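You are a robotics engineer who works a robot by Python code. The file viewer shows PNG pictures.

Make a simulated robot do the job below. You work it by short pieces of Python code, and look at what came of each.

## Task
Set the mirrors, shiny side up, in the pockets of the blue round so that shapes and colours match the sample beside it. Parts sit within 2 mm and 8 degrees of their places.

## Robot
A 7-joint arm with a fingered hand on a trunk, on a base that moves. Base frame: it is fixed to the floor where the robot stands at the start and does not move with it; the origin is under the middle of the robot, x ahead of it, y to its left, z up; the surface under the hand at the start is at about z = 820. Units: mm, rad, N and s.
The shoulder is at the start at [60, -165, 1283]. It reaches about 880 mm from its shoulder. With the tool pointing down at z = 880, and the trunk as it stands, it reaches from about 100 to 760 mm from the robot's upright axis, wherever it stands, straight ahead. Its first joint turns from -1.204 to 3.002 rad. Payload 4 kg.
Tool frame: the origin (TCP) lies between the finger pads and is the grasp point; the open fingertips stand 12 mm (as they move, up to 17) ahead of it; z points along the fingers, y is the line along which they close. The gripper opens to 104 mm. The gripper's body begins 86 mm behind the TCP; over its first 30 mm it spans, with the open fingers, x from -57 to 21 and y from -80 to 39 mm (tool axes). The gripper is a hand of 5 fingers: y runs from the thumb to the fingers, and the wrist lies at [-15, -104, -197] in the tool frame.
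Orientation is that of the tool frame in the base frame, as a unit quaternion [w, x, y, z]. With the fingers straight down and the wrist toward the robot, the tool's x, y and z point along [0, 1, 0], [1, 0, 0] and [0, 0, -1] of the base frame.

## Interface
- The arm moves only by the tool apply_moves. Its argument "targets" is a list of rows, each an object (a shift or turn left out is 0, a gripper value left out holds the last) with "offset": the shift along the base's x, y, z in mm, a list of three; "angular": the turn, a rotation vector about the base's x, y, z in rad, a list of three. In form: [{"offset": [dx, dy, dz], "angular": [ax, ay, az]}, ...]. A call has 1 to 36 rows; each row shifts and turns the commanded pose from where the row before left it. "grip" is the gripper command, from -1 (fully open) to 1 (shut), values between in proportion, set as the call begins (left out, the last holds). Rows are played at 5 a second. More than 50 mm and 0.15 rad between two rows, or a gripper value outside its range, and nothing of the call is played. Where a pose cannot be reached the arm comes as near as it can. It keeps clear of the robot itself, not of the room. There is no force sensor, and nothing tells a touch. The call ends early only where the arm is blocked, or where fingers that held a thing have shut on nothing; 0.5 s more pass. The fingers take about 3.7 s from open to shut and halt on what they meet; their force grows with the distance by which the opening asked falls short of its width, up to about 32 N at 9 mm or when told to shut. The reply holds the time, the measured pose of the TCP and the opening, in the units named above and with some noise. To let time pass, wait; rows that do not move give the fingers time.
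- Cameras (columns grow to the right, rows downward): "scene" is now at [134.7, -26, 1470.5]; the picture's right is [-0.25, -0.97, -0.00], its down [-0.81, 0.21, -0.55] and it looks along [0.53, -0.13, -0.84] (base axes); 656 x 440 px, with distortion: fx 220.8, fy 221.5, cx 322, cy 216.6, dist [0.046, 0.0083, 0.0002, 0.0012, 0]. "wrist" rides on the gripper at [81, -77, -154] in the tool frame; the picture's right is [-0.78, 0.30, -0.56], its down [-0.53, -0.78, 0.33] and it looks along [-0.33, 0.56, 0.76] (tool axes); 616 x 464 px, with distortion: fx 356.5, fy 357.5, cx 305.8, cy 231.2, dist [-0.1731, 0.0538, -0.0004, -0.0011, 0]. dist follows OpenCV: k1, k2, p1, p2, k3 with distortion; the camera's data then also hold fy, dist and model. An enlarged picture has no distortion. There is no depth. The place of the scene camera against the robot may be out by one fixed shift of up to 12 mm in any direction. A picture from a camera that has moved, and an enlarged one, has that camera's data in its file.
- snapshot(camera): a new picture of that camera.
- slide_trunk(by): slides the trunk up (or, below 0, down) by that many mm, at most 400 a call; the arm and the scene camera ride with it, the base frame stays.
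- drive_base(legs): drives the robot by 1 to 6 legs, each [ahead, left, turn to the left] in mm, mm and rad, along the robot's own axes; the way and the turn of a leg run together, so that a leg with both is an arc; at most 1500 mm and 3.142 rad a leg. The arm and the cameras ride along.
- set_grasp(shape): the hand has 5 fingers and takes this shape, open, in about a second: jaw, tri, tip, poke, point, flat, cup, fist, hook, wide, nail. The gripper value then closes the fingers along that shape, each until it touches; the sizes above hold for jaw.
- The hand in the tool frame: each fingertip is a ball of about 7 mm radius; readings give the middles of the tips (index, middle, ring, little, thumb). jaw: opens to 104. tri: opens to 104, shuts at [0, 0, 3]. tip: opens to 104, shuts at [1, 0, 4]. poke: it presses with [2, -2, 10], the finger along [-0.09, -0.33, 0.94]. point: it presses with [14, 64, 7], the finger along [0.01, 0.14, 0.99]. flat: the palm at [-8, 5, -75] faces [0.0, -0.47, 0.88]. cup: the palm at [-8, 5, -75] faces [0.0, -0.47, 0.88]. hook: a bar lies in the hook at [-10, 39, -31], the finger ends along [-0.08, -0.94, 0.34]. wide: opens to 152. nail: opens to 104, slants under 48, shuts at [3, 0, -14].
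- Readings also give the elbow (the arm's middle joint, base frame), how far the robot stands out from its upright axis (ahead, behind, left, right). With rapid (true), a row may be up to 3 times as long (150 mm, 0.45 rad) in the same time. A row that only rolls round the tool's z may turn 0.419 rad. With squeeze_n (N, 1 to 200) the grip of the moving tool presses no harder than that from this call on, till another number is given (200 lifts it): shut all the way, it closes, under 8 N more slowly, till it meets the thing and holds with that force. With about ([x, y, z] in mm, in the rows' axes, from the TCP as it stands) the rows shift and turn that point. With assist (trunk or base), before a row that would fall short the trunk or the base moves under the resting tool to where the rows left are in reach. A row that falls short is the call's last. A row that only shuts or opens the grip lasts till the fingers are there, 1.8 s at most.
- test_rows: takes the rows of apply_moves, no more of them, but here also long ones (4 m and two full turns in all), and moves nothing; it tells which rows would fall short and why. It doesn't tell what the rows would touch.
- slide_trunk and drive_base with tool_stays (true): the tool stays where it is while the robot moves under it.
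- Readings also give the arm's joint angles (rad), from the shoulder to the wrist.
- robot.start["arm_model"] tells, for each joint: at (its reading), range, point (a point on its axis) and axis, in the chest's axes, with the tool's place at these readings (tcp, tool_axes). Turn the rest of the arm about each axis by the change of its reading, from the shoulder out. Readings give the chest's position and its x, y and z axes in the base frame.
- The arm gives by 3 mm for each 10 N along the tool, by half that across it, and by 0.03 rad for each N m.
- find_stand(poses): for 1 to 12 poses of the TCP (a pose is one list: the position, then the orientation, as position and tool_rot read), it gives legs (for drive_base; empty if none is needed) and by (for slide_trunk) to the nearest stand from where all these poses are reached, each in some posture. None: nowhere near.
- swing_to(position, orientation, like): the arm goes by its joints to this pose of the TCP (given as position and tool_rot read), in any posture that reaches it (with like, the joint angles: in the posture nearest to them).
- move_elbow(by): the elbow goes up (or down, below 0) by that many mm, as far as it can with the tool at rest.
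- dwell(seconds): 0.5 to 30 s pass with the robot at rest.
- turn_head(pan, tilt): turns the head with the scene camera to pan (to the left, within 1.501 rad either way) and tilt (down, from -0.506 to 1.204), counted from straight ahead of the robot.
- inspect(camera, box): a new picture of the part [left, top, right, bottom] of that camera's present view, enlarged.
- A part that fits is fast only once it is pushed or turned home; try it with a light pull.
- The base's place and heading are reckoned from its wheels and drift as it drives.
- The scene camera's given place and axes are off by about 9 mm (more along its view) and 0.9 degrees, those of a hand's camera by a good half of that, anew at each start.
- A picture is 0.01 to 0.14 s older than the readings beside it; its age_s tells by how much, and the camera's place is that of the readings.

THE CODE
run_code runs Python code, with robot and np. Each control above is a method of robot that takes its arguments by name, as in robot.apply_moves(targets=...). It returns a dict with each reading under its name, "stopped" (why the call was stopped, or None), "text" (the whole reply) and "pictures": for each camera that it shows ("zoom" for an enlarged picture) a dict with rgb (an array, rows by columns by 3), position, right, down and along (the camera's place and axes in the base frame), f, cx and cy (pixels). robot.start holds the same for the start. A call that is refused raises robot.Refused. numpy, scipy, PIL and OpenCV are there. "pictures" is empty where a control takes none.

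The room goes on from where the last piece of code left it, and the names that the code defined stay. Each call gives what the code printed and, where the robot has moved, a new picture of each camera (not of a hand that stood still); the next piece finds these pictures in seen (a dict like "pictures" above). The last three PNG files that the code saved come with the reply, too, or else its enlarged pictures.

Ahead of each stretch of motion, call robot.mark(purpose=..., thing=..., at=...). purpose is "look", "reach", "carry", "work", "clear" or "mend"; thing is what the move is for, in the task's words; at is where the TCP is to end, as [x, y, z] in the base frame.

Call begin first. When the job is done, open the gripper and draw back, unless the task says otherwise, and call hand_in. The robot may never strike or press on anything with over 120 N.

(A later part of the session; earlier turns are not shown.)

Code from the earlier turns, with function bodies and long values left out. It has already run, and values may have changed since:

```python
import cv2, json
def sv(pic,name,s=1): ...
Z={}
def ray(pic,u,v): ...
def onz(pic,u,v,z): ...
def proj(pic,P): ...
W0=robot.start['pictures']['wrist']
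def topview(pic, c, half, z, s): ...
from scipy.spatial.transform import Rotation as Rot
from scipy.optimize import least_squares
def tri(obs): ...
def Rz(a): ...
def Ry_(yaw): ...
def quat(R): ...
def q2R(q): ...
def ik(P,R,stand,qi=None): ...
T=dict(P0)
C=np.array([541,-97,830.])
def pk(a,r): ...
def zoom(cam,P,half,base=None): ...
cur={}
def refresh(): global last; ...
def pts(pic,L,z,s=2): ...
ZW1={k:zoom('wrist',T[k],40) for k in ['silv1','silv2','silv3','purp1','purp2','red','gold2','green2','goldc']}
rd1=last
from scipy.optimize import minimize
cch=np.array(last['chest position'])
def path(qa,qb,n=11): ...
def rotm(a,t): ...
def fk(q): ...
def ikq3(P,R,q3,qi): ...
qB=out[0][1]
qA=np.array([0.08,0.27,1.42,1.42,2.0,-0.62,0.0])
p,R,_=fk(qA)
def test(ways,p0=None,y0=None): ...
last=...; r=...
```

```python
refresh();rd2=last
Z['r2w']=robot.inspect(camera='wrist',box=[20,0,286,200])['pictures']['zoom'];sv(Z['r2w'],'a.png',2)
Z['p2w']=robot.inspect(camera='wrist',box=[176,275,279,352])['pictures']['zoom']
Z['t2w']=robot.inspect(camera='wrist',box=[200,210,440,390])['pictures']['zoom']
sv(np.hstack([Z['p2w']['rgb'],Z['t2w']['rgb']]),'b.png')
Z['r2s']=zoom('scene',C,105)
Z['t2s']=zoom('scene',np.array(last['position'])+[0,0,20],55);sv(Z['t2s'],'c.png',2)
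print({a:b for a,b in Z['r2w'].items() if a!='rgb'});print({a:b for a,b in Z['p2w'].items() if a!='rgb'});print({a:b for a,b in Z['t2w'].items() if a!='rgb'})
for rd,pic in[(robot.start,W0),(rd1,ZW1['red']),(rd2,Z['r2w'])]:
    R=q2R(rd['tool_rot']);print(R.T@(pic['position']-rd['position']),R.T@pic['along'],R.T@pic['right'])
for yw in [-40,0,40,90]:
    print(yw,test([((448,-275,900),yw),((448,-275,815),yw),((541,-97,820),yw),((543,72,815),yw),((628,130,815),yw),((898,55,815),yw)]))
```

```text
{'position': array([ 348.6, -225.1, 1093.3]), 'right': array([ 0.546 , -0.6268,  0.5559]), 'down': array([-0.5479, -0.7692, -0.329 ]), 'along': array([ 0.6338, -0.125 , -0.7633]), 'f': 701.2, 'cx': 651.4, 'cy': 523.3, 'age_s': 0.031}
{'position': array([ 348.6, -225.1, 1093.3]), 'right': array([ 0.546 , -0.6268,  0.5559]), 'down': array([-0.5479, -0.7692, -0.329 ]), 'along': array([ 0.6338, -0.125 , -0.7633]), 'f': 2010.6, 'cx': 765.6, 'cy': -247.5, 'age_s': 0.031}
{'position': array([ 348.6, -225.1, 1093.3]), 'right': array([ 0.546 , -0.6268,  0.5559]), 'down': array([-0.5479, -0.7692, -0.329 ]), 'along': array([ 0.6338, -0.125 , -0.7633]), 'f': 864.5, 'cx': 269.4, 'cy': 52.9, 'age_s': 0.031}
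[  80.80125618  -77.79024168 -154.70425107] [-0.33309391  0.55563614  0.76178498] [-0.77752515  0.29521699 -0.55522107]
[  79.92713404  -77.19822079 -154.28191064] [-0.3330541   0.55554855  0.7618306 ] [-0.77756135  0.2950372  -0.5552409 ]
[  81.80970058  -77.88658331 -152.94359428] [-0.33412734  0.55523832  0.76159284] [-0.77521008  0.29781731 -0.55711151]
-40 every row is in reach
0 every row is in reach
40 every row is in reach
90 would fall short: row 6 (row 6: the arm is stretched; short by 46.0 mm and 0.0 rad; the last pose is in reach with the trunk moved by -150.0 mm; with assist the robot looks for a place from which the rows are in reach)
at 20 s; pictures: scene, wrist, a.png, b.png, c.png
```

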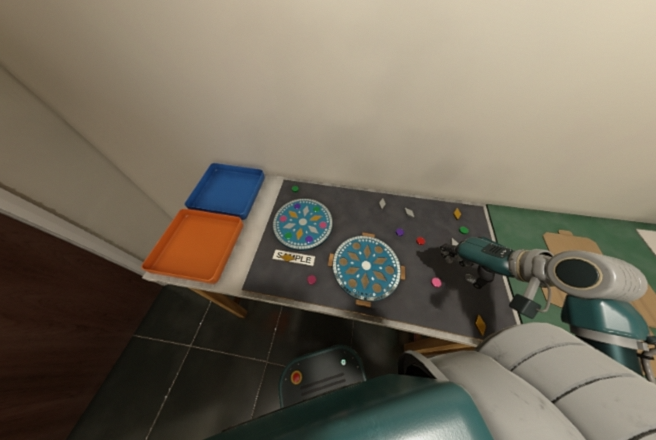

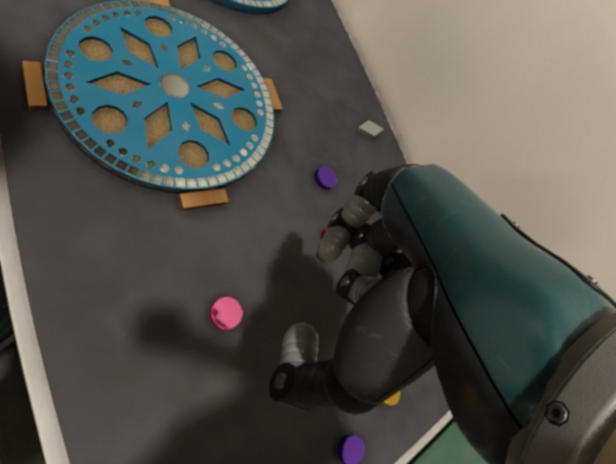

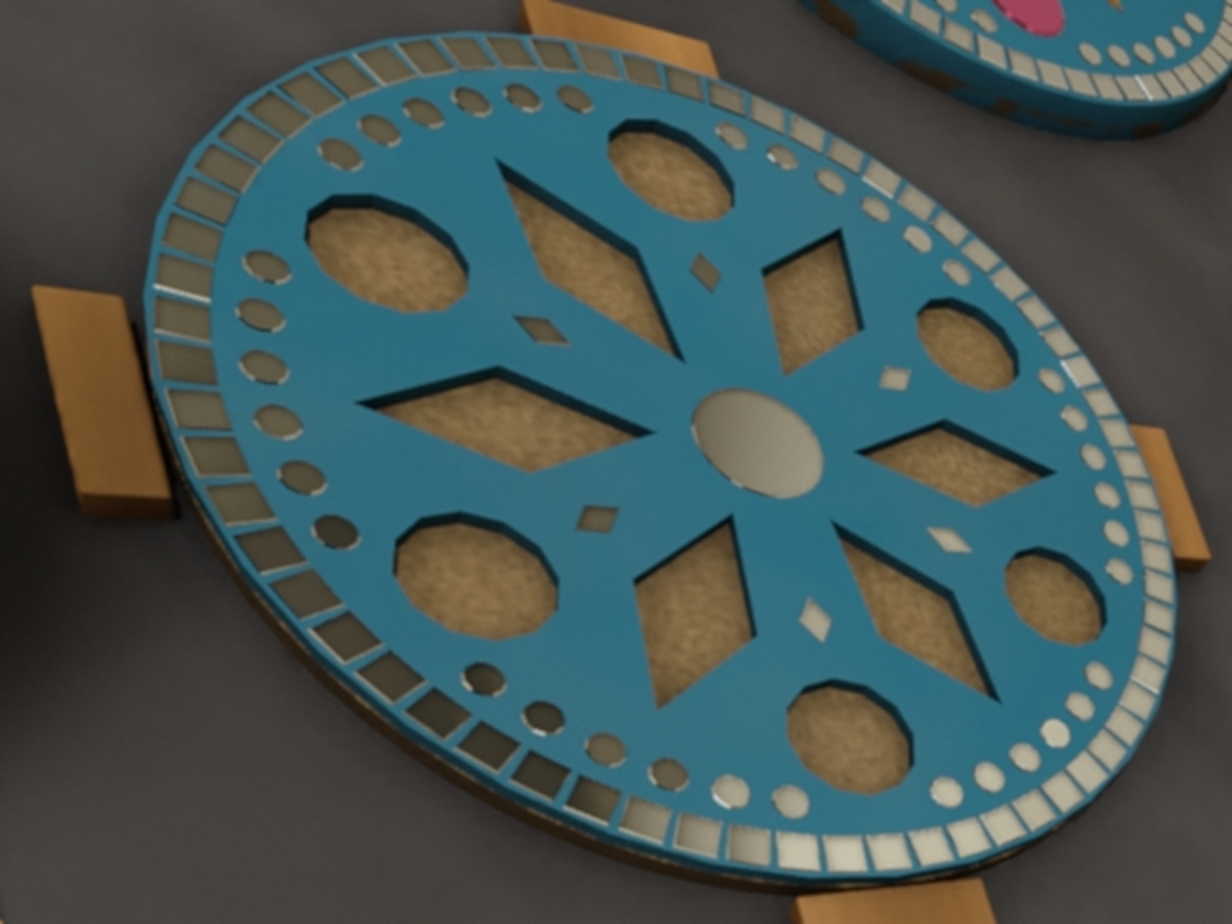

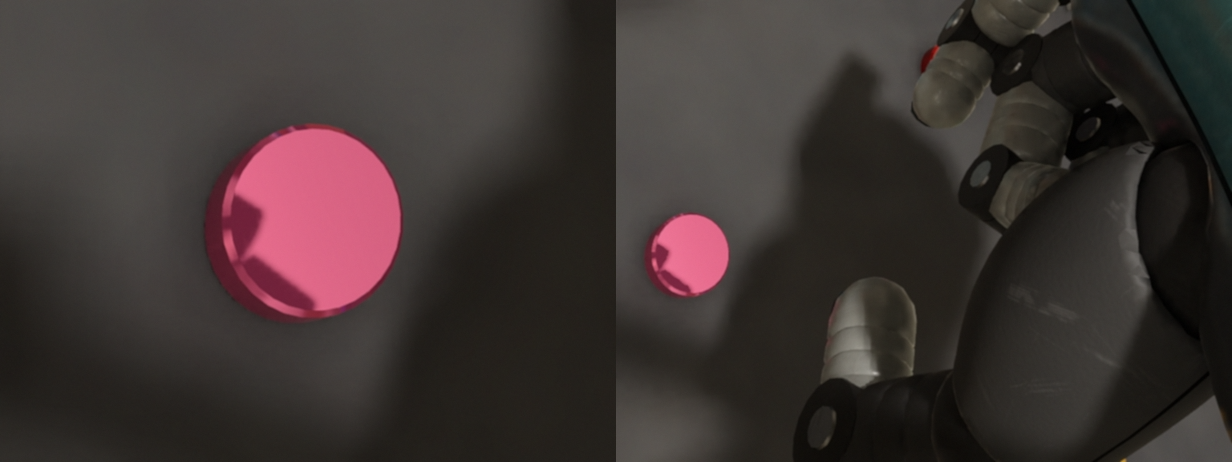

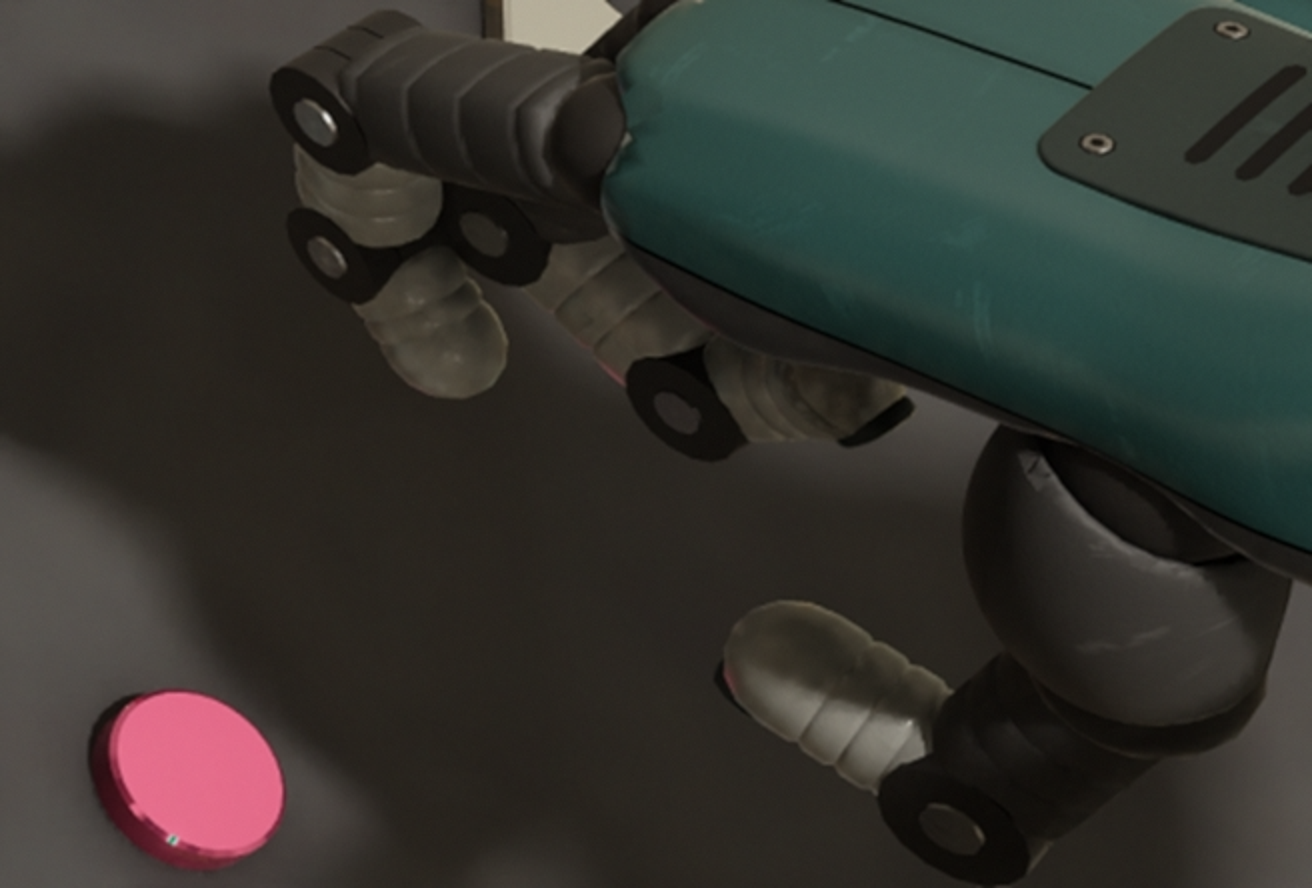

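```python
from scipy import ndimage as ndi
def campose(pic):
    R=np.array([pic['right'],pic['down'],pic['along']]).T;U,_,Vt=np.linalg.svd(R);return U@Vt,np.array(pic['position'],float)
def withpose(pic,R,p):
    d=dict(pic);d.update(right=R[:,0],down=R[:,1],along=R[:,2],position=p);return d
def corr(pic,d):
    R,p=campose(pic);return withpose(pic,R@Rot.from_rotvec(np.array(d[3:])/1000).as_matrix(),p+R@d[:3])
def poly(V,n,m=0.12):
    V=np.array(V);W=np.roll(V,-1,0);s=np.linspace(m,1-m,n)
    P=(V[:,None]+(W-V)[:,None]*s[None,:,None]).reshape(-1,3);Tn=np.repeat((W-V)/np.linalg.norm(W-V,axis=1)[:,None],n,0);return P,Tn
def round_model(x,g):
    # x: cx,cy,z,theta(deg of first disc pocket); g: Rc,rv,Rd,a,b,phase
    Ps=[];Ts=[]
    for k in range(6):
        R=Rz(np.radians(x[3]+60*k));an=np.radians(g[5]+30*np.arange(12))
        V=np.c_[g[0]+g[1]*np.cos(an),g[1]*np.sin(an),0*an];P,Tn=poly(V,2,.3);Ps.append(P@R.T);Ts.append(Tn@R.T)
        R=Rz(np.radians(x[3]+60*k+30));V=np.array([[g[2]+g[3],0,0],[g[2],g[4],0],[g[2]-g[3],0,0],[g[2],-g[4],0]]);P,Tn=poly(V,6,.18);Ps.append(P@R.T);Ts.append(Tn@R.T)
    return np.vstack(Ps)+x[:3],np.vstack(Ts)
def normals(pic,P,Tn):
    u=proj(pic,P);t=proj(pic,P+.05*Tn)-u;t/=np.linalg.norm(t,axis=1)[:,None]
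    return u,np.c_[-t[:,1],t[:,0]],t   # outward for CCW outlines seen from above
def profiles(pic,u,n,t,s,w=2):
    im=np.asarray(pic['rgb']).astype(np.float32);acc=0
    for k in np.linspace(-w,w,5):
        q=(u[:,None]+n[:,None]*s[None,:,None]+k*t[:,None]).astype(np.float32)
        acc=acc+np.stack([ndi.map_coordinates(im[...,c],[q[...,1],q[...,0]],order=1,cval=np.nan) for c in range(3)],-1)
    return acc/5
def pocket_edges(pic,P,Tn,Lmm):
    u,n,t=normals(pic,P,Tn);sc=pic['f']/np.median((P-pic['position'])@pic['along'])
    L=max(4,Lmm*sc);s=np.arange(-L,L+.01,.25);pr=profiles(pic,u,n,t,s,max(1,.6*sc));ok=np.isfinite(pr).all((1,2));pr=np.nan_to_num(pr)
    b=pr[...,2]-pr[...,0];off=np.zeros(len(u))
    for i in np.where(ok)[0]:
        o=b[i,-4:].mean()
        if o<15 or pr[i,-2,1]<pr[i,-2,0]+10: ok[i]=False;continue
        j=np.where(b[i]<.6*o)[0]
        if len(j)==0: ok[i]=False;continue
        j=j[-1];g=np.linalg.norm(ndi.gaussian_filter1d(pr[i],3,axis=0,order=1),axis=1);lo=max(1,j-8);hi=min(len(s)-1,j+8);m=lo+np.argmax(g[lo:hi])
        if m<=lo or m>=hi-1: ok[i]=False;continue
        off[i]=s[m]
    return u+n*off[:,None],n,ok
def overlay(pic,Ps,s=2,cols=[(255,255,0),(255,0,0),(0,255,0),(0,255,255)]):
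    im=cv2.resize(np.asarray(pic['rgb']).astype(np.uint8),None,fx=s,fy=s,interpolation=cv2.INTER_CUBIC).copy()
    for P,c in zip(Ps,cols):
        for u in (proj(pic,P) if P.shape[1]==3 else P):
            if np.abs(u).max()<5000: cv2.circle(im,tuple(np.round(((u+.5)*s-.5)*8).astype(int).tolist()),9,c,-1,cv2.LINE_AA,3)
    return im
# start: diamond corners clicked in the hand camera picture
x0=np.array([541,-97,830,6.]);g0=np.array([70,13.4,46,26,11.9,15.])
def dv(x,g,k,j):
    V=np.array([[g[2]+g[3],0,0],[g[2],g[4],0],[g[2]-g[3],0,0],[g[2],-g[4],0]]);return Rz(np.radians(x[3]+60*k+30))@V[j]+x[:3]
def pnp(pic,clicks):
    U=np.array([c[2] for c in clicks])/2.;P=np.array([dv(x0,g0,c[0],c[1]) for c in clicks])
    s=least_squares(lambda d:np.r_[(proj(corr(pic,d),P)-U).ravel(),.02*d],np.zeros(6));return s.x
dW=pnp(Z['r2w'],[(0,0,(841,228)),(1,0,(496,157)),(2,0,(354,403)),(3,0,(660,709)),(4,0,(1001,704)),(5,0,(1057,472))])
dS=pnp(Z['r1'],[(0,0,(433,265)),(1,0,(398,525)),(2,0,(636,715)),(3,0,(901,616)),(4,0,(908,346)),(5,0,(679,184))])
print(dW.round(1),dS.round(1))
g=g0.copy();ds=[dW,dS.copy()];ps=[Z['r2w'],Z['r2s']]
for L in [4,3,1.5,1.2]:
    E=[pocket_edges(corr(p,d),*round_model(x0,g),L) for p,d in zip(ps,ds)]
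    def f(v):
        P,_=round_model(x0,np.r_[70,v[:5]]);o=[]
        for i,(p,(m,n,ok)) in enumerate(zip(ps,E)): o.append((((proj(corr(p,v[5+6*i:11+6*i]),P)-m)*n).sum(1))[ok])
        return np.concatenate(o)
    s=least_squares(f,np.r_[g[1:],ds[0],ds[1]],loss='soft_l1',f_scale=.3);g=np.r_[70,s.x[:5]];ds=[s.x[5:11],s.x[11:17]]
    print(g.round(2),ds[0].round(1),ds[1].round(1),len(s.fun),s.fun.std().round(2))
sv(overlay(corr(ps[0],ds[0]),[round_model(x0,g)[0]]),'a.png');sv(overlay(corr(ps[1],ds[1]),[round_model(x0,g)[0]]),'b.png')
for i in range(3):
    r=robot.snapshot(camera='wrist');print(r['pictures']['wrist']['position'],r['pictures']['wrist']['along'])
```

```text
[ -3.5  10.8  13.1   9.   -5.5 -16. ] [  1.8   5.1   3.2   0.1  -4.1 -12.9]
[70.   13.56 47.02 26.18 12.11 14.83] [ -0.2  12.3   9.3   8.2  -9.4 -16.7] [  2.1   4.7  -6.4   2.5  -6.6 -11.2] 572 0.72
[70.   13.56 47.01 26.18 12.12 14.47] [ -0.3  12.4   9.2   8.2  -9.1 -16.6] [  2.    4.8  -6.4   2.6  -6.4 -11.2] 575 0.16
[70.   13.57 47.02 26.17 12.12 13.76] [ -0.3  12.4   9.3   8.3  -9.2 -16.6] [  2.3   5.   -6.4   2.8  -6.8 -11.1] 576 0.15
[70.   13.57 47.02 26.18 12.12 12.11] [ -0.3  12.4   9.3   8.3  -9.1 -16.5] [  1.7   4.6  -6.4   2.3  -6.  -11.3] 576 0.16
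[ 348.6 -225.1 1093.3] [ 0.6338 -0.125  -0.7633]
[ 348.6 -225.1 1093.3] [ 0.6338 -0.125  -0.7633]
[ 348.6 -225.1 1093.3] [ 0.6338 -0.125  -0.7633]
at 20 s; pictures: a.png, b.png
```

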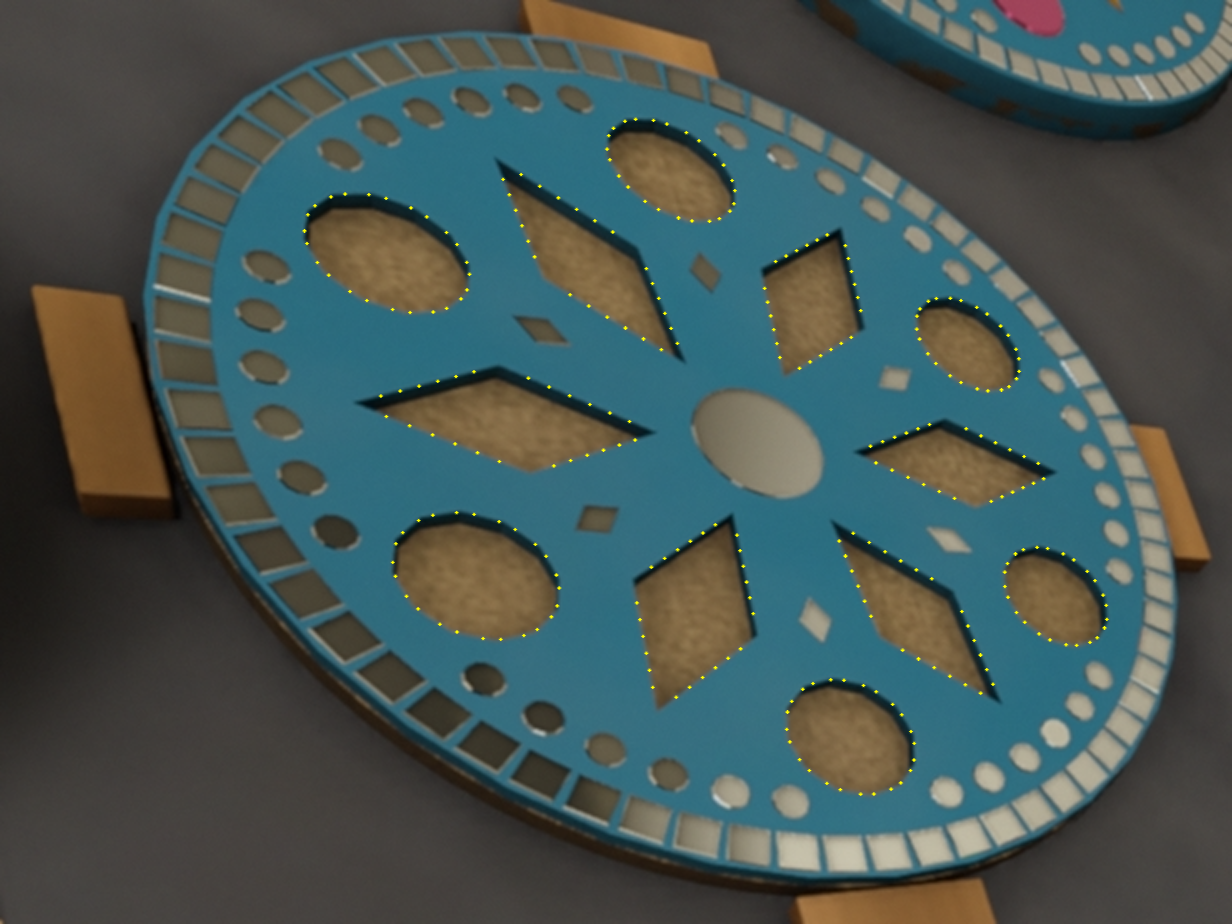

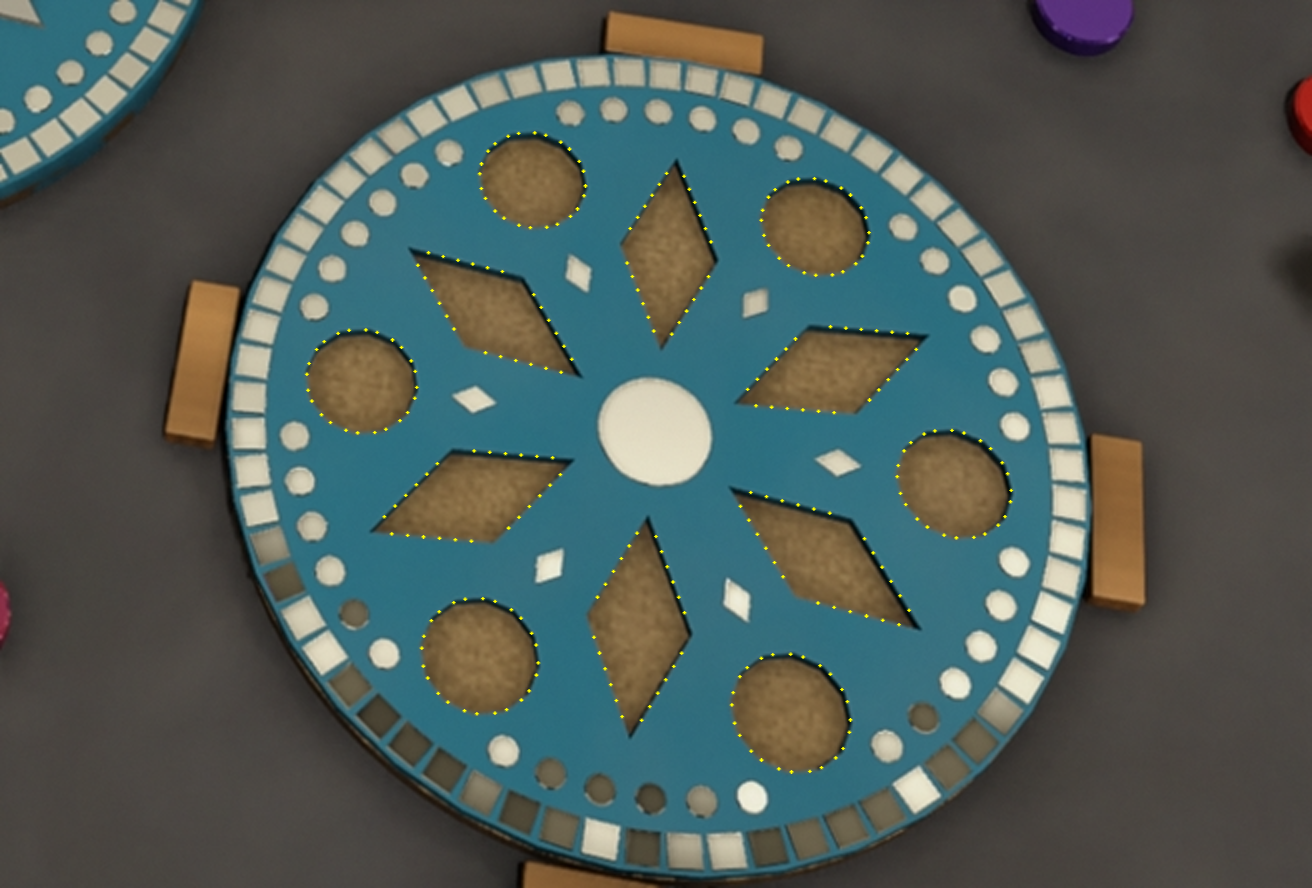

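```python
g[5]=0
ZS2={k:zoom('scene',T[k],30) for k in ['green1','gold1','pink1','silv1','silv2','purp1','red','pink2','gold2','green2','gold3']}
ZW2={'pink2':Z['p2w']}
for k,(u,v) in dict(purp1=(326,177),silv1=(371,128)).items(): ZW2[k]=robot.inspect(camera='wrist',box=[u-48,v-36,u+48,v+36])['pictures']['zoom']
def edges(pic,P,Tn,Lmm,minL=3,thr=1.0):
    u,n,t=normals(pic,P,Tn);sc=pic['f']/np.median((P-pic['position'])@pic['along'])
    L=max(minL,Lmm*sc);s=np.arange(-L-2,L+2.01,.25);pr=profiles(pic,u,n,t,s,max(1,.4*sc));ok=np.isfinite(pr).all((1,2));pr=np.nan_to_num(pr)
    G=4*np.linalg.norm(ndi.gaussian_filter1d(pr,3,axis=1,order=1),axis=2)[:,8:-8];s=s[8:-8]
    m=G.argmax(1);ok&=(m>0)&(m<len(s)-1)&(G.max(1)>thr)
    return u+n*s[m][:,None],n,ok
def circ(c,r,N=48):
    an=np.arange(N)*2*np.pi/N;return np.c_[np.cos(an),np.sin(an),0*an]*r+c,np.c_[-np.sin(an),np.cos(an),0*an]
def diam(c,th,a,b,n=10):
    P,Tn=poly([[a,0,0],[0,b,0],[-a,0,0],[0,-b,0]],n,.12);R=Rz(np.radians(th));return P@R.T+c,Tn@R.T
isd=lambda k:k[:4] in('silv','gold') and k!='goldc'
pw=corr(ZW2['pink2'],ds[0]);psn=corr(ZS2['pink2'],ds[1])
ims=[]
for k in ['pink2','purp1','silv1']:
    row=[]
    for pic in [corr(ZW2[k],ds[0]),corr(ZS2[k],ds[1])]:
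        im=topview(pic,T[k],32,828,7).copy();cv2.drawMarker(im,(224,224),(255,255,255));row.append(im)
    ims.append(np.vstack(row))
sv(np.hstack(ims),'a.png')
sv(np.hstack([ZW2['purp1']['rgb'],ZW2['silv1']['rgb']]),'b.png')
```

```text
at 20 s; pictures: a.png, b.png
```

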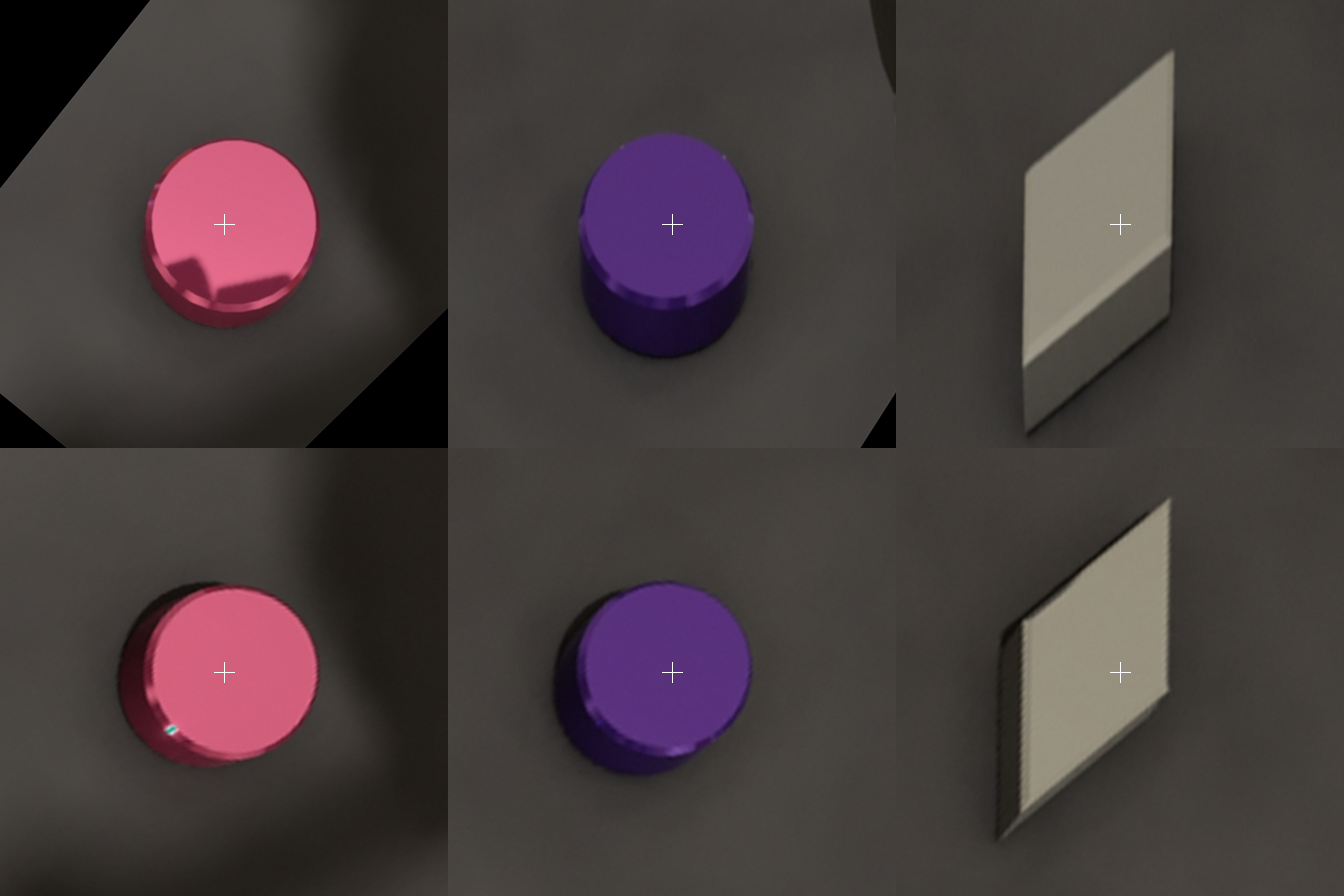

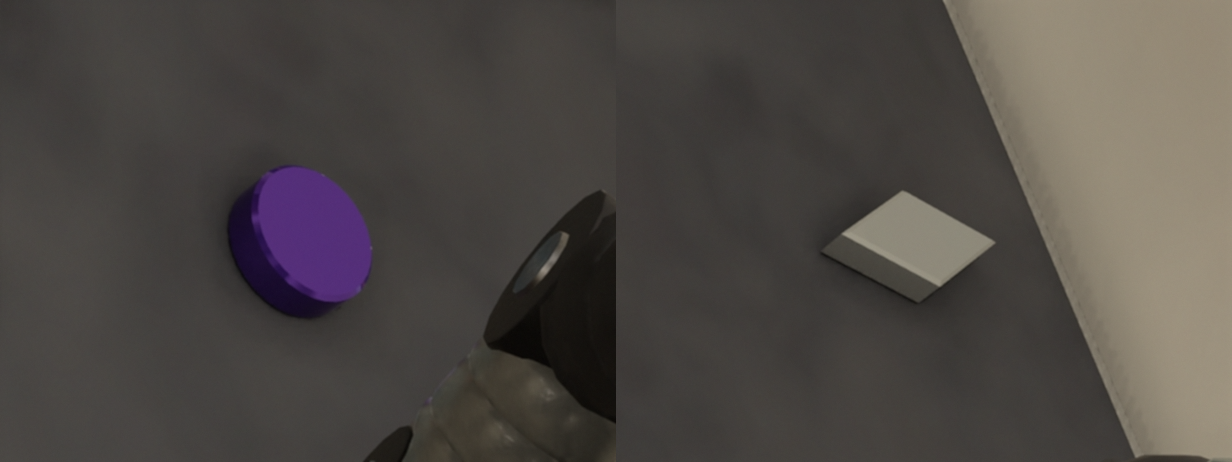

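```python
from scipy.special import erf
MG=dict(r=12.5,rho=10.4,b=1.0,h=8.0,bz=1.0)
ASP=np.arctan2(12.12,26.18)
def mir_model(dia,c,R,G=None):
    G=G or MG;L=[]
    for dr,dz in[(-G['b'],0),(0,-G['bz']),(0,-G['h'])]:
        if dia: rho=G['rho']+dr;P,Tn=diam([0,0,dz],0,rho/np.sin(ASP),rho/np.cos(ASP),14)
        else: P,Tn=circ([0,0,dz],G['r']+dr,56)
        L.append(P@R.T+c)
    return np.array(L),Tn@R.T
class Prof:
    def __init__(s,pic,L,Tn,mar=1.5,mask=None):
        s.pic=pic;s.u,s.n,t=normals(pic,L[0],Tn);s.sc=pic['f']/np.median((L[0]-pic['position'])@pic['along'])
        e=s.e(pic,L);lo=-mar*s.sc-2+0*e[:,0];hi=e[:,2]+mar*s.sc+2
        s.s=lo[:,None]+(hi-lo)[:,None]*np.linspace(0,1,64)[None]
        im=np.asarray(pic['rgb']).astype(np.float32);acc=0
        for k in np.linspace(-.3*s.sc,.3*s.sc,3):
            q=s.u[:,None]+s.n[:,None]*s.s[...,None]+k*t[:,None]
            acc=acc+np.stack([ndi.map_coordinates(im[...,c],[q[...,1],q[...,0]],order=1,cval=np.nan) for c in range(3)],-1)
        s.ok=np.isfinite(acc).all((1,2));s.y=np.sqrt(np.nan_to_num(acc/3)+10)
        if mask is not None:s.ok&=mask
        s.y-=s.y.mean(1,keepdims=True);s.v=(s.y**2).sum((1,2))+8
        s.sig=max(1.0,pic['f']/(2400 if pic['rgb'].shape[1]==656 else 2200))
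    def e(s,pic,L): return np.maximum.accumulate(((proj(pic,L)-s.u)*s.n).sum(-1),0).T
    def cost(s,L,pic=None,sig=1):
        e=s.e(pic or s.pic,L);B=erf((s.s[:,:,None]-e[:,None,:])/(1.414*s.sig*sig))/2;B-=B.mean(1,keepdims=True)
        Bt=B.transpose(0,2,1);by=Bt@s.y;co=np.linalg.solve(Bt@B+.02*np.eye(3),by)
        r=(s.v-8-(co*by).sum((1,2)))/s.v
        return np.log(r[s.ok]+.02).sum()
def fit_mirror(pics,dia,v0,pose,steps,masks=None,mars=(3,1.3,1.3),prior=None):
    v=np.array(v0,float)
    for mar in mars:
        L,Tn=mir_model(dia,*pose(v));PR=[Prof(p,L,Tn,mar,None if masks is None else masks(p,L)) for p in pics]
        def f(w):
            L,_=mir_model(dia,*pose(w));return sum(p.cost(L,sig=2 if mar>2 else 1) for p in PR)+(prior(w) if prior else 0)
        s=minimize(f,v,method='Nelder-Mead',options=dict(initial_simplex=np.vstack([v,v+np.diag(steps)*mar/3]),xatol=.01,fatol=.01,maxfev=1500,adaptive=True));v=s.x
    return v,s.fun/sum(p.ok.sum() for p in PR)
def rough(pic,k,P,z=828):
    im=topview(pic,P,36,z,4).astype(float);mx=im.max(2);ch=mx-im.min(2)
    f=mx if k[:4]=='silv' else ch
    hi=np.percentile(f[124:164,124:164],70);lo=np.median(f[mx>0]) if k!='gold1' else 50
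    lab,n=ndi.label(ndi.binary_opening(f>lo+.65*(hi-lo),iterations=2));l=np.bincount(lab[124:164,124:164].ravel(),minlength=2)[1:].argmax()+1
    i,j=np.where(ndi.binary_fill_holes(lab==l));X=np.c_[P[0]+36-i/4,P[1]+36-j/4];w,V=np.linalg.eigh(np.cov(X.T))
    return np.r_[X.mean(0),z,(np.degrees(np.arctan2(V[1,1],V[0,1]))+90)%180-90]
M={k:rough(corr(ZS2[k],ds[1]),k,T[k]) for k in ZS2}
for k in ['pink2','purp1','silv1']:
    pics=[corr(ZW2[k],ds[0]),corr(ZS2[k],ds[1])]
    pose=lambda v:(v[:3],Rz(np.radians(v[3]*isd(k))),dict(r=v[4],rho=v[4],b=v[5],bz=v[5],h=v[6]))
    v,c=fit_mirror(pics,isd(k),np.r_[M[k],10.4 if isd(k) else 12.5,1,8],pose,[1,1,1,2,.3,.2,.5]);print(k,M[k].round(1),v.round(2),round(c,2))
    sv(np.hstack([overlay(p,list(mir_model(isd(k),*pose(v))[0]))[100:800,250:950] for p in pics]),k+'.png')
```

```text
pink2 [ 448.5 -276.4  828.    20.7] [ 448.63 -276.67  828.33   23.87   12.55    0.84    7.44] -3.43
purp1 [ 626.2 -246.6  828.    -5.5] [ 626.59 -246.83  828.36   -2.09   12.54    0.83    7.73] -3.28
silv1 [ 750.8 -234.8  828.   -25. ] [ 7.5185e+02 -2.3513e+02  8.2777e+02 -2.5220e+01  1.0620e+01  4.4000e-01
  6.7100e+00] -3.48
at 20 s; pictures: pink2.png, purp1.png, silv1.png
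```

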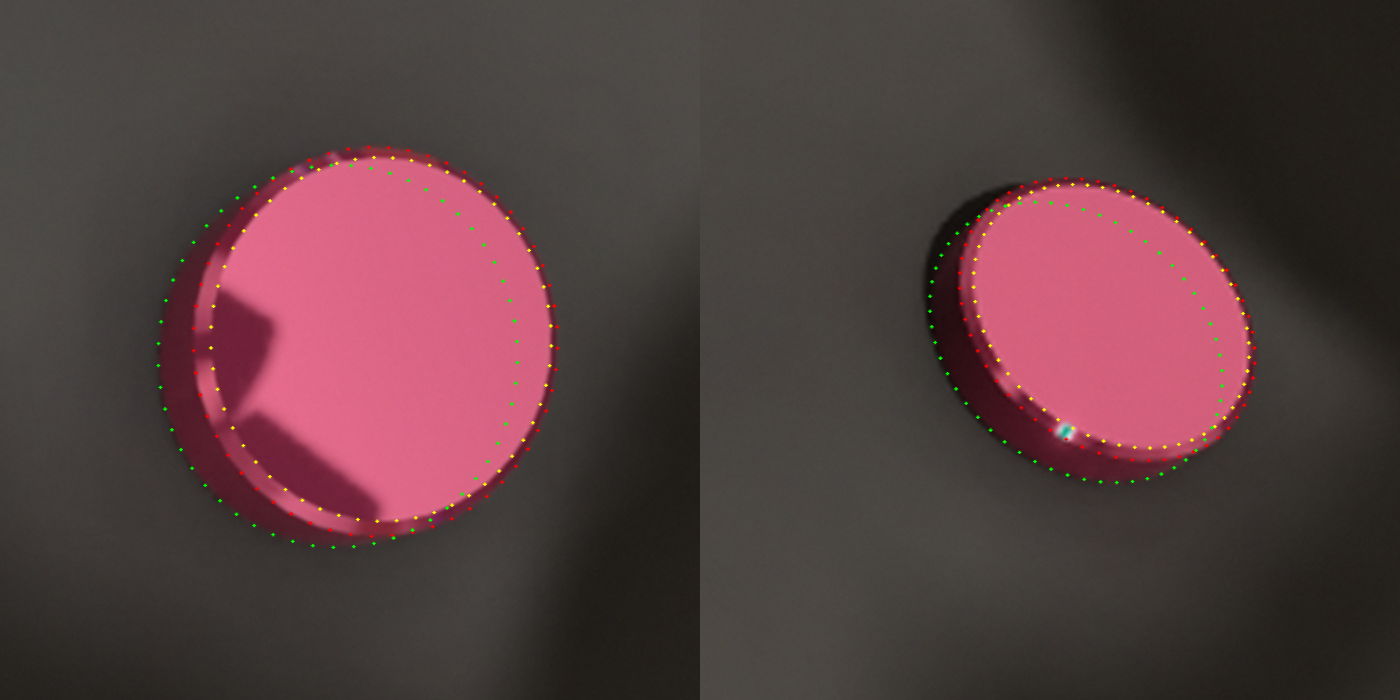

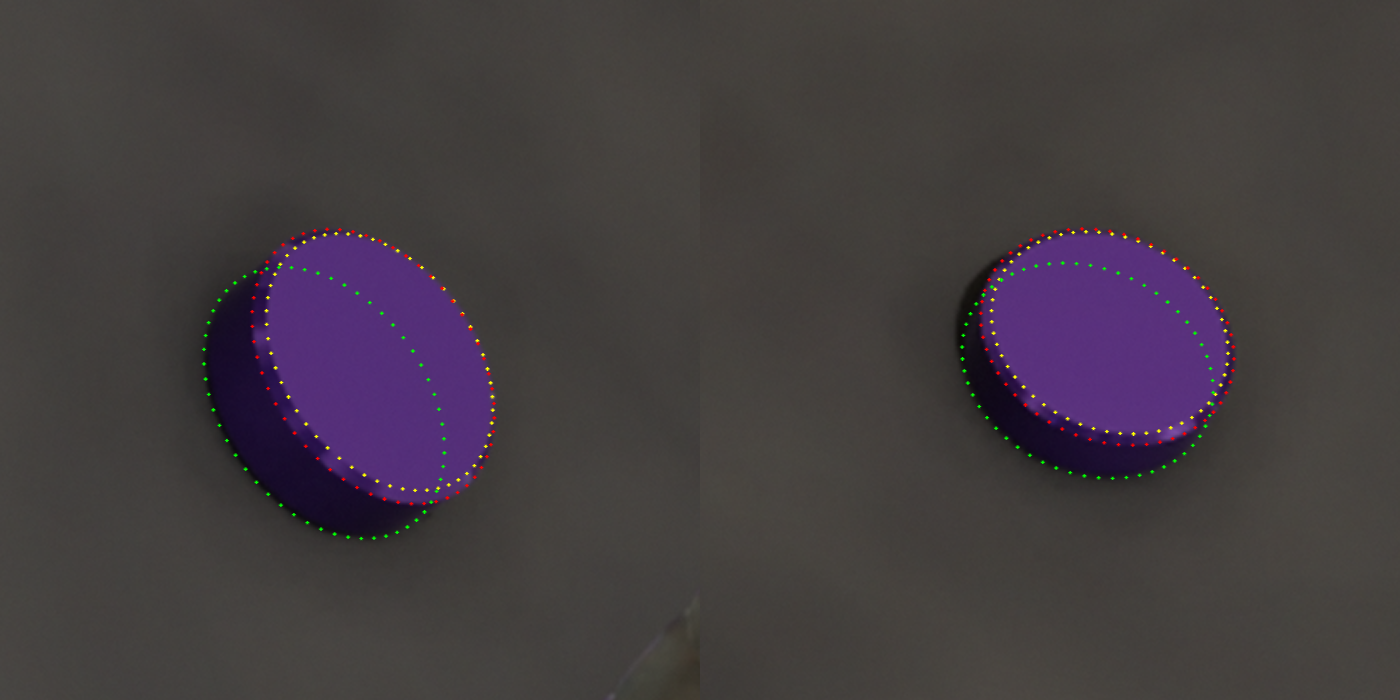

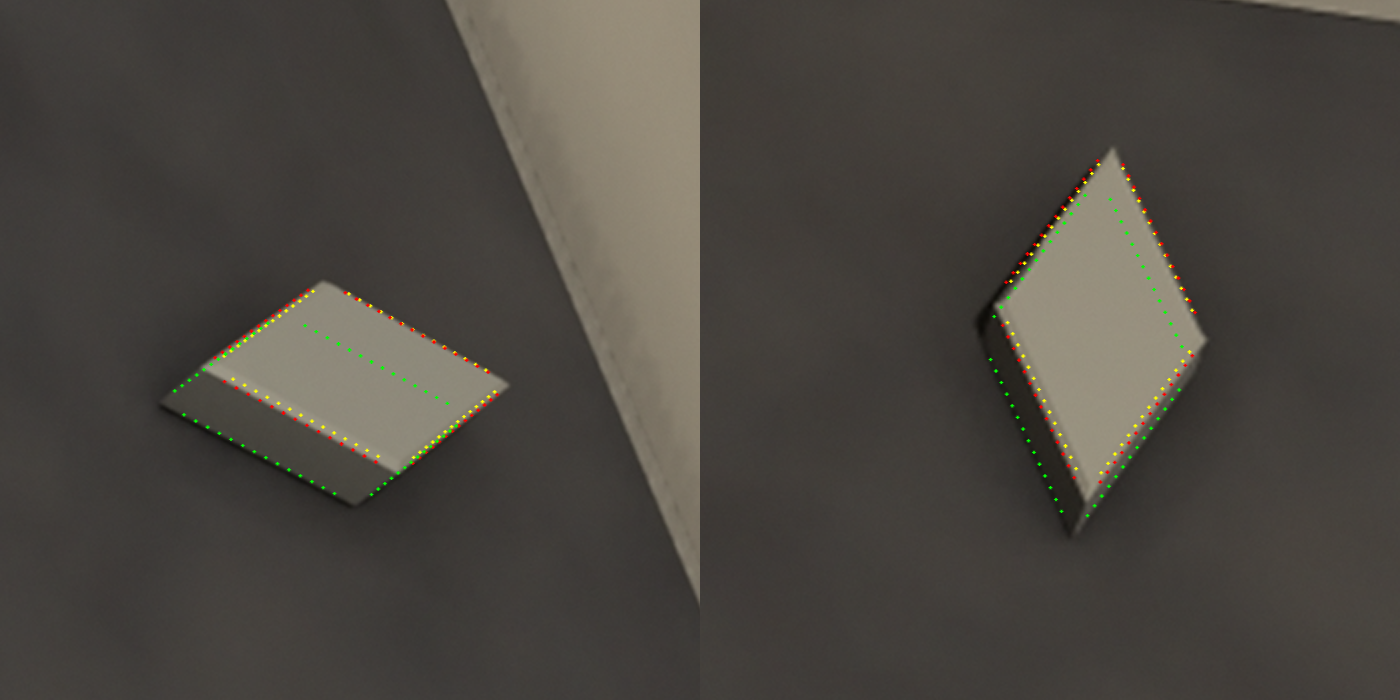

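```python
np.set_printoptions(suppress=True,linewidth=160)
MG=dict(r=12.5,rho=10.5,b=.8,bz=.8,h=7.6)
for k in M:
    v,c=fit_mirror([corr(ZS2[k],ds[1])],isd(k),M[k][[0,1,3]],lambda v:(np.r_[v[:2],828.2],Rz(np.radians(v[2]*isd(k)))),[1,1,2]);M[k]=np.r_[v[:2],828.2,v[2]*isd(k)];print(k,M[k].round(2),round(c,2))
def capfit(pic,c,r,a0,a1):
    v=np.r_[c,r]*1.;an=np.radians(np.linspace(a0,a1,30));n=np.c_[np.cos(an),np.sin(an)];t=np.c_[-n[:,1],n[:,0]]
    for L in[6,4,3]:
        s=np.arange(-L,L,.25);u=v[:2]+v[2]*n;pr=np.nan_to_num(profiles(pic,u,n,t,s,1));G=np.linalg.norm(ndi.gaussian_filter1d(pr,3,axis=1,order=1),axis=2);m=u+n*s[G.argmax(1)][:,None]
        v=least_squares(lambda w:np.linalg.norm(m-w[:2],axis=1)-w[2],v,loss='soft_l1',f_scale=.4).x
    im=np.asarray(pic['rgb']).astype(np.uint8).copy();im=np.clip(im*1.8,0,255).astype(np.uint8);cv2.circle(im,(int(v[0]*8),int(v[1]*8)),int(v[2]*8),(255,255,0),1,cv2.LINE_AA,3)
    return v,cv2.resize(cv2.getRectSubPix(im,(150,150),(float(v[0]),float(v[1]))),None,fx=2,fy=2)
cf=[capfit(Z['t2w'],(328,97),31,20,190),capfit(Z['t2w'],(261,318),40,190,360),capfit(Z['t2s'],(228,174),25,-20,150),capfit(Z['t2s'],(392,330),30,190,310)]
sv(np.hstack([c[1] for c in cf]),'a.png')
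Rt=q2R(rd2['tool_rot']);ft=np.array(rd2['fingertips'])[[0,4]]
for i in range(2):
    P,e=tri([(corr(Z['t2w'],ds[0]),cf[i][0][:2]),(corr(Z['t2s'],ds[1]),cf[i+2][0][:2])]);pw=corr(Z['t2w'],ds[0]);dep=(P-pw['position'])@pw['along']
    print(cf[i][0].round(1),P.round(2),e,'reported',(Rt@ft[i]+rd2['position']).round(1),'radius',cf[i][0][2]*dep/pw['f'])
Rc,pc=campose(Z['t2w']);Rc2,pc2=campose(corr(Z['t2w'],ds[0]));print(pc2-pc,Rot.from_matrix(Rc2@Rc.T).as_rotvec()*1000)
Rc,pc=campose(Z['t2s']);Rc2,pc2=campose(corr(Z['t2s'],ds[1]));print(pc2-pc,Rot.from_matrix(Rc2@Rc.T).as_rotvec()*1000)
```

```text
green1 [895.67  62.09 828.2    0.  ] -3.17
gold1 [623.68 132.76 828.2   66.95] -2.9
pink1 [538.44  73.12 828.2   -0.  ] -3.16
silv1 [ 751.93 -234.93  828.2   -24.59] -3.38
silv2 [ 691.56 -312.55  828.2    17.71] -3.26
purp1 [ 626.6  -246.84  828.2    -0.  ] -3.28
red [ 581.07 -297.58  828.2     0.  ] -3.3
pink2 [ 448.64 -276.74  828.2     0.  ] -3.28
gold2 [ 648.88 -468.33  828.2   -29.25] -3.18
green2 [ 585.29 -451.93  828.2     0.  ] -3.17
gold3 [ 326.67 -328.15  828.2   -25.02] -3.43
[324.4  98.1  31. ] [ 470.75 -272.92  938.85] [np.float64(0.52), np.float64(0.52)] reported [ 473.  -264.4  953.9] radius 6.87416988481674
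[257.9 318.8  42. ] [ 422.93 -291.8   938.62] [np.float64(0.42), np.float64(0.42)] reported [ 424.6 -283.1  955. ] radius 7.965962315185645
[ -1.09640877 -10.47424052 -11.33509688] [-0.99632958  3.86291769 20.21805495]
[-7.52428548  0.11258892  2.77770446] [-1.738269   -1.94365896 12.73565293]
at 20 s; pictures: a.png
```

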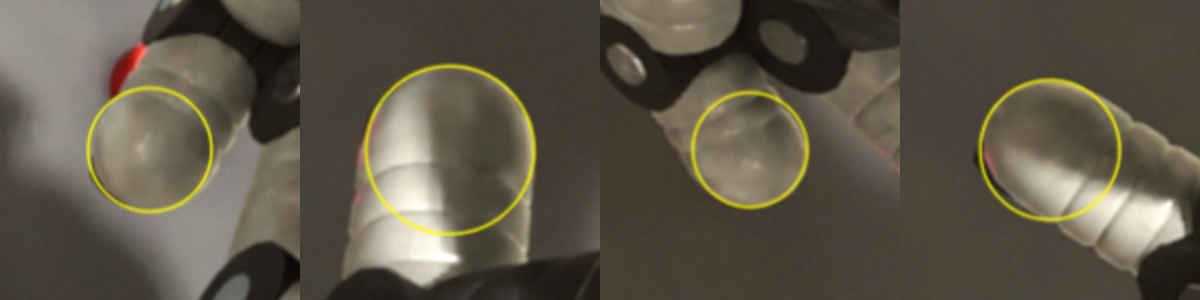

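```python
def H(R,p):
    A=np.eye(4);A[:3,:3]=R;A[:3,3]=p;return A
def Hv(d): return H(Rot.from_rotvec(np.array(d[3:])/1000).as_matrix(),d[:3])
def vH(A): return np.r_[A[:3,3],Rot.from_matrix(A[:3,:3]).as_rotvec()*1000]
inv=np.linalg.inv
Hc=lambda pic:H(*campose(pic))
wp=lambda pic,A:withpose(pic,A[:3,:3],A[:3,3])
NS=[inv(H(q2R(rd['tool_rot']),rd['position']))@Hc(pic) for rd,pic in[(robot.start,W0),(rd1,ZW1['red']),(rd2,Z['r2w'])]]
N=NS[0]@Hv(np.mean([vH(inv(NS[0])@n) for n in NS],0))   # camera in tool, as reported
VW=[(Hc(Z['r2w']),Hc(corr(Z['r2w'],ds[0])))]
TIP=[(Z['t2w'],cf[i][0],ft[i],[7,8][i]) for i in range(2)]
def calib():
    global GB,X
    def f(v):
        G_=H(np.eye(3),C)@Hv(v[:6])@H(np.eye(3),-C);X_=N@Hv(v[6:]);o=[v[3:5]/2,[(v[5]-12.7)/9],v[6:9]/3.5,v[9:]/5]
        for a,b in VW:
            e=vH(inv(G_@a@inv(N))@b@inv(X_));o.append(e/[.4,.4,.4,1.5,1.5,1.5])
        for pic,c,t,rr in TIP:
            p=wp(pic,X_);o.append((proj(p,t)-c[:2])/pic['f']*170/.4)
        o.append(((VW[0][1]@inv(X_)@np.r_[ft.mean(0),1])[:3]-[446.84,-282.36,938.73])/.7)
        return np.concatenate(o)
    s=least_squares(f,np.zeros(12));v=s.x;GB=H(np.eye(3),C)@Hv(v[:6])@H(np.eye(3),-C);X=N@Hv(v[6:]);return v,s.fun
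v,e=calib();print(v.round(1),e.round(1))
def rows_for(Ps,Rs):
    Rb=GB[:3,:3].T
    return [{'offset':list(map(float,Rb@(Ps[i+1]-Ps[i]))),'angular':list(map(float,Rb@Rot.from_matrix(Rs[i+1]@Rs[i].T).as_rotvec()))} for i in range(len(Ps)-1)]
def line(A,P,R=None,step=30,nmin=1):
    p0=A[:3,3];R0=A[:3,:3];R=R0 if R is None else R;w=Rot.from_matrix(R@R0.T).as_rotvec()
    n=int(max(nmin,np.ceil(1.5*np.linalg.norm(P-p0)/step),np.ceil(1.5*np.linalg.norm(w)/.13)));s=np.linspace(0,1,n+1);s=s*s*(3-2*s)
    return rows_for([p0+(P-p0)*x for x in s],[Rot.from_rotvec(w*x).as_matrix()@R0 for x in s])
def tobase(P): return [float(round(x,1)) for x in (inv(GB)@np.r_[P,1])[:3]]
def go(rows,**kw):
    global last
    r=robot.apply_moves(targets=rows,**kw);last=r
    for c in r['pictures']: cur[c]=r['pictures'][c]
    if 'wrist' not in r['pictures'] or 'scene' not in r['pictures']: refresh()
    print('t',r['time_s'],'stopped',r['stopped'],r['position'],'w',r['width'],r['fingertips'][0],r['fingertips'][4],'q',r['joint angles'],'el',r['elbow'])
    extra=[l for l in r['text'].split('\n') if l.split(':')[0] not in('time_s','position','tool_rot','width','shape','fingertips','joint angles','elbow','trunk travel left (down, up)','robot x, y, heading','stands out','chest position','chest axes','head pan, tilt',"joints allow a turn about the tool's z of")]
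    if extra:print(extra)
    return r
TL=VW[0][1]@inv(X);print(TL.round(3))
Rg=TL[:3,:3];pin=np.array([2.2,0.5,-14.3])
tg=np.r_[M['pink2'][:2],828.4+22]-Rg@pin
robot.mark(purpose='reach',thing='pink round mirror',at=tobase(tg-[0,0,22]))
r=go(line(TL,tg,step=32))
```

```text
[ -4.4  -7.6 -14.9  -0.1   0.6  17.2   2.1  -1.9  -2.1  -0.7  -2.8  -3.1] [-0.   0.3  0.5  0.6 -0.5 -0.6 -0.1 -0.6 -0.6 -0.  -0.   0.   0.2  0.  -0.1 -0.2 -0.5  0.3  0.5  0.1  0.1 -0. ]
[[  -0.359    0.933   -0.004  447.482]
 [   0.933    0.359   -0.003 -284.058]
 [  -0.001   -0.005   -1.     924.371]
 [   0.       0.       0.       1.   ]]
t 21.1 stopped None [450.3, -270.5, 851.4] w 36.9 [2.4, 26.0, -13.9] [1.3, -25.9, -14.8] q [-0.654, 0.284, 0.801, 2.091, 1.119, -1.285, -0.866] el [79.5, -158.0, 1019.7]
at 21 s; pictures: scene, wrist
```

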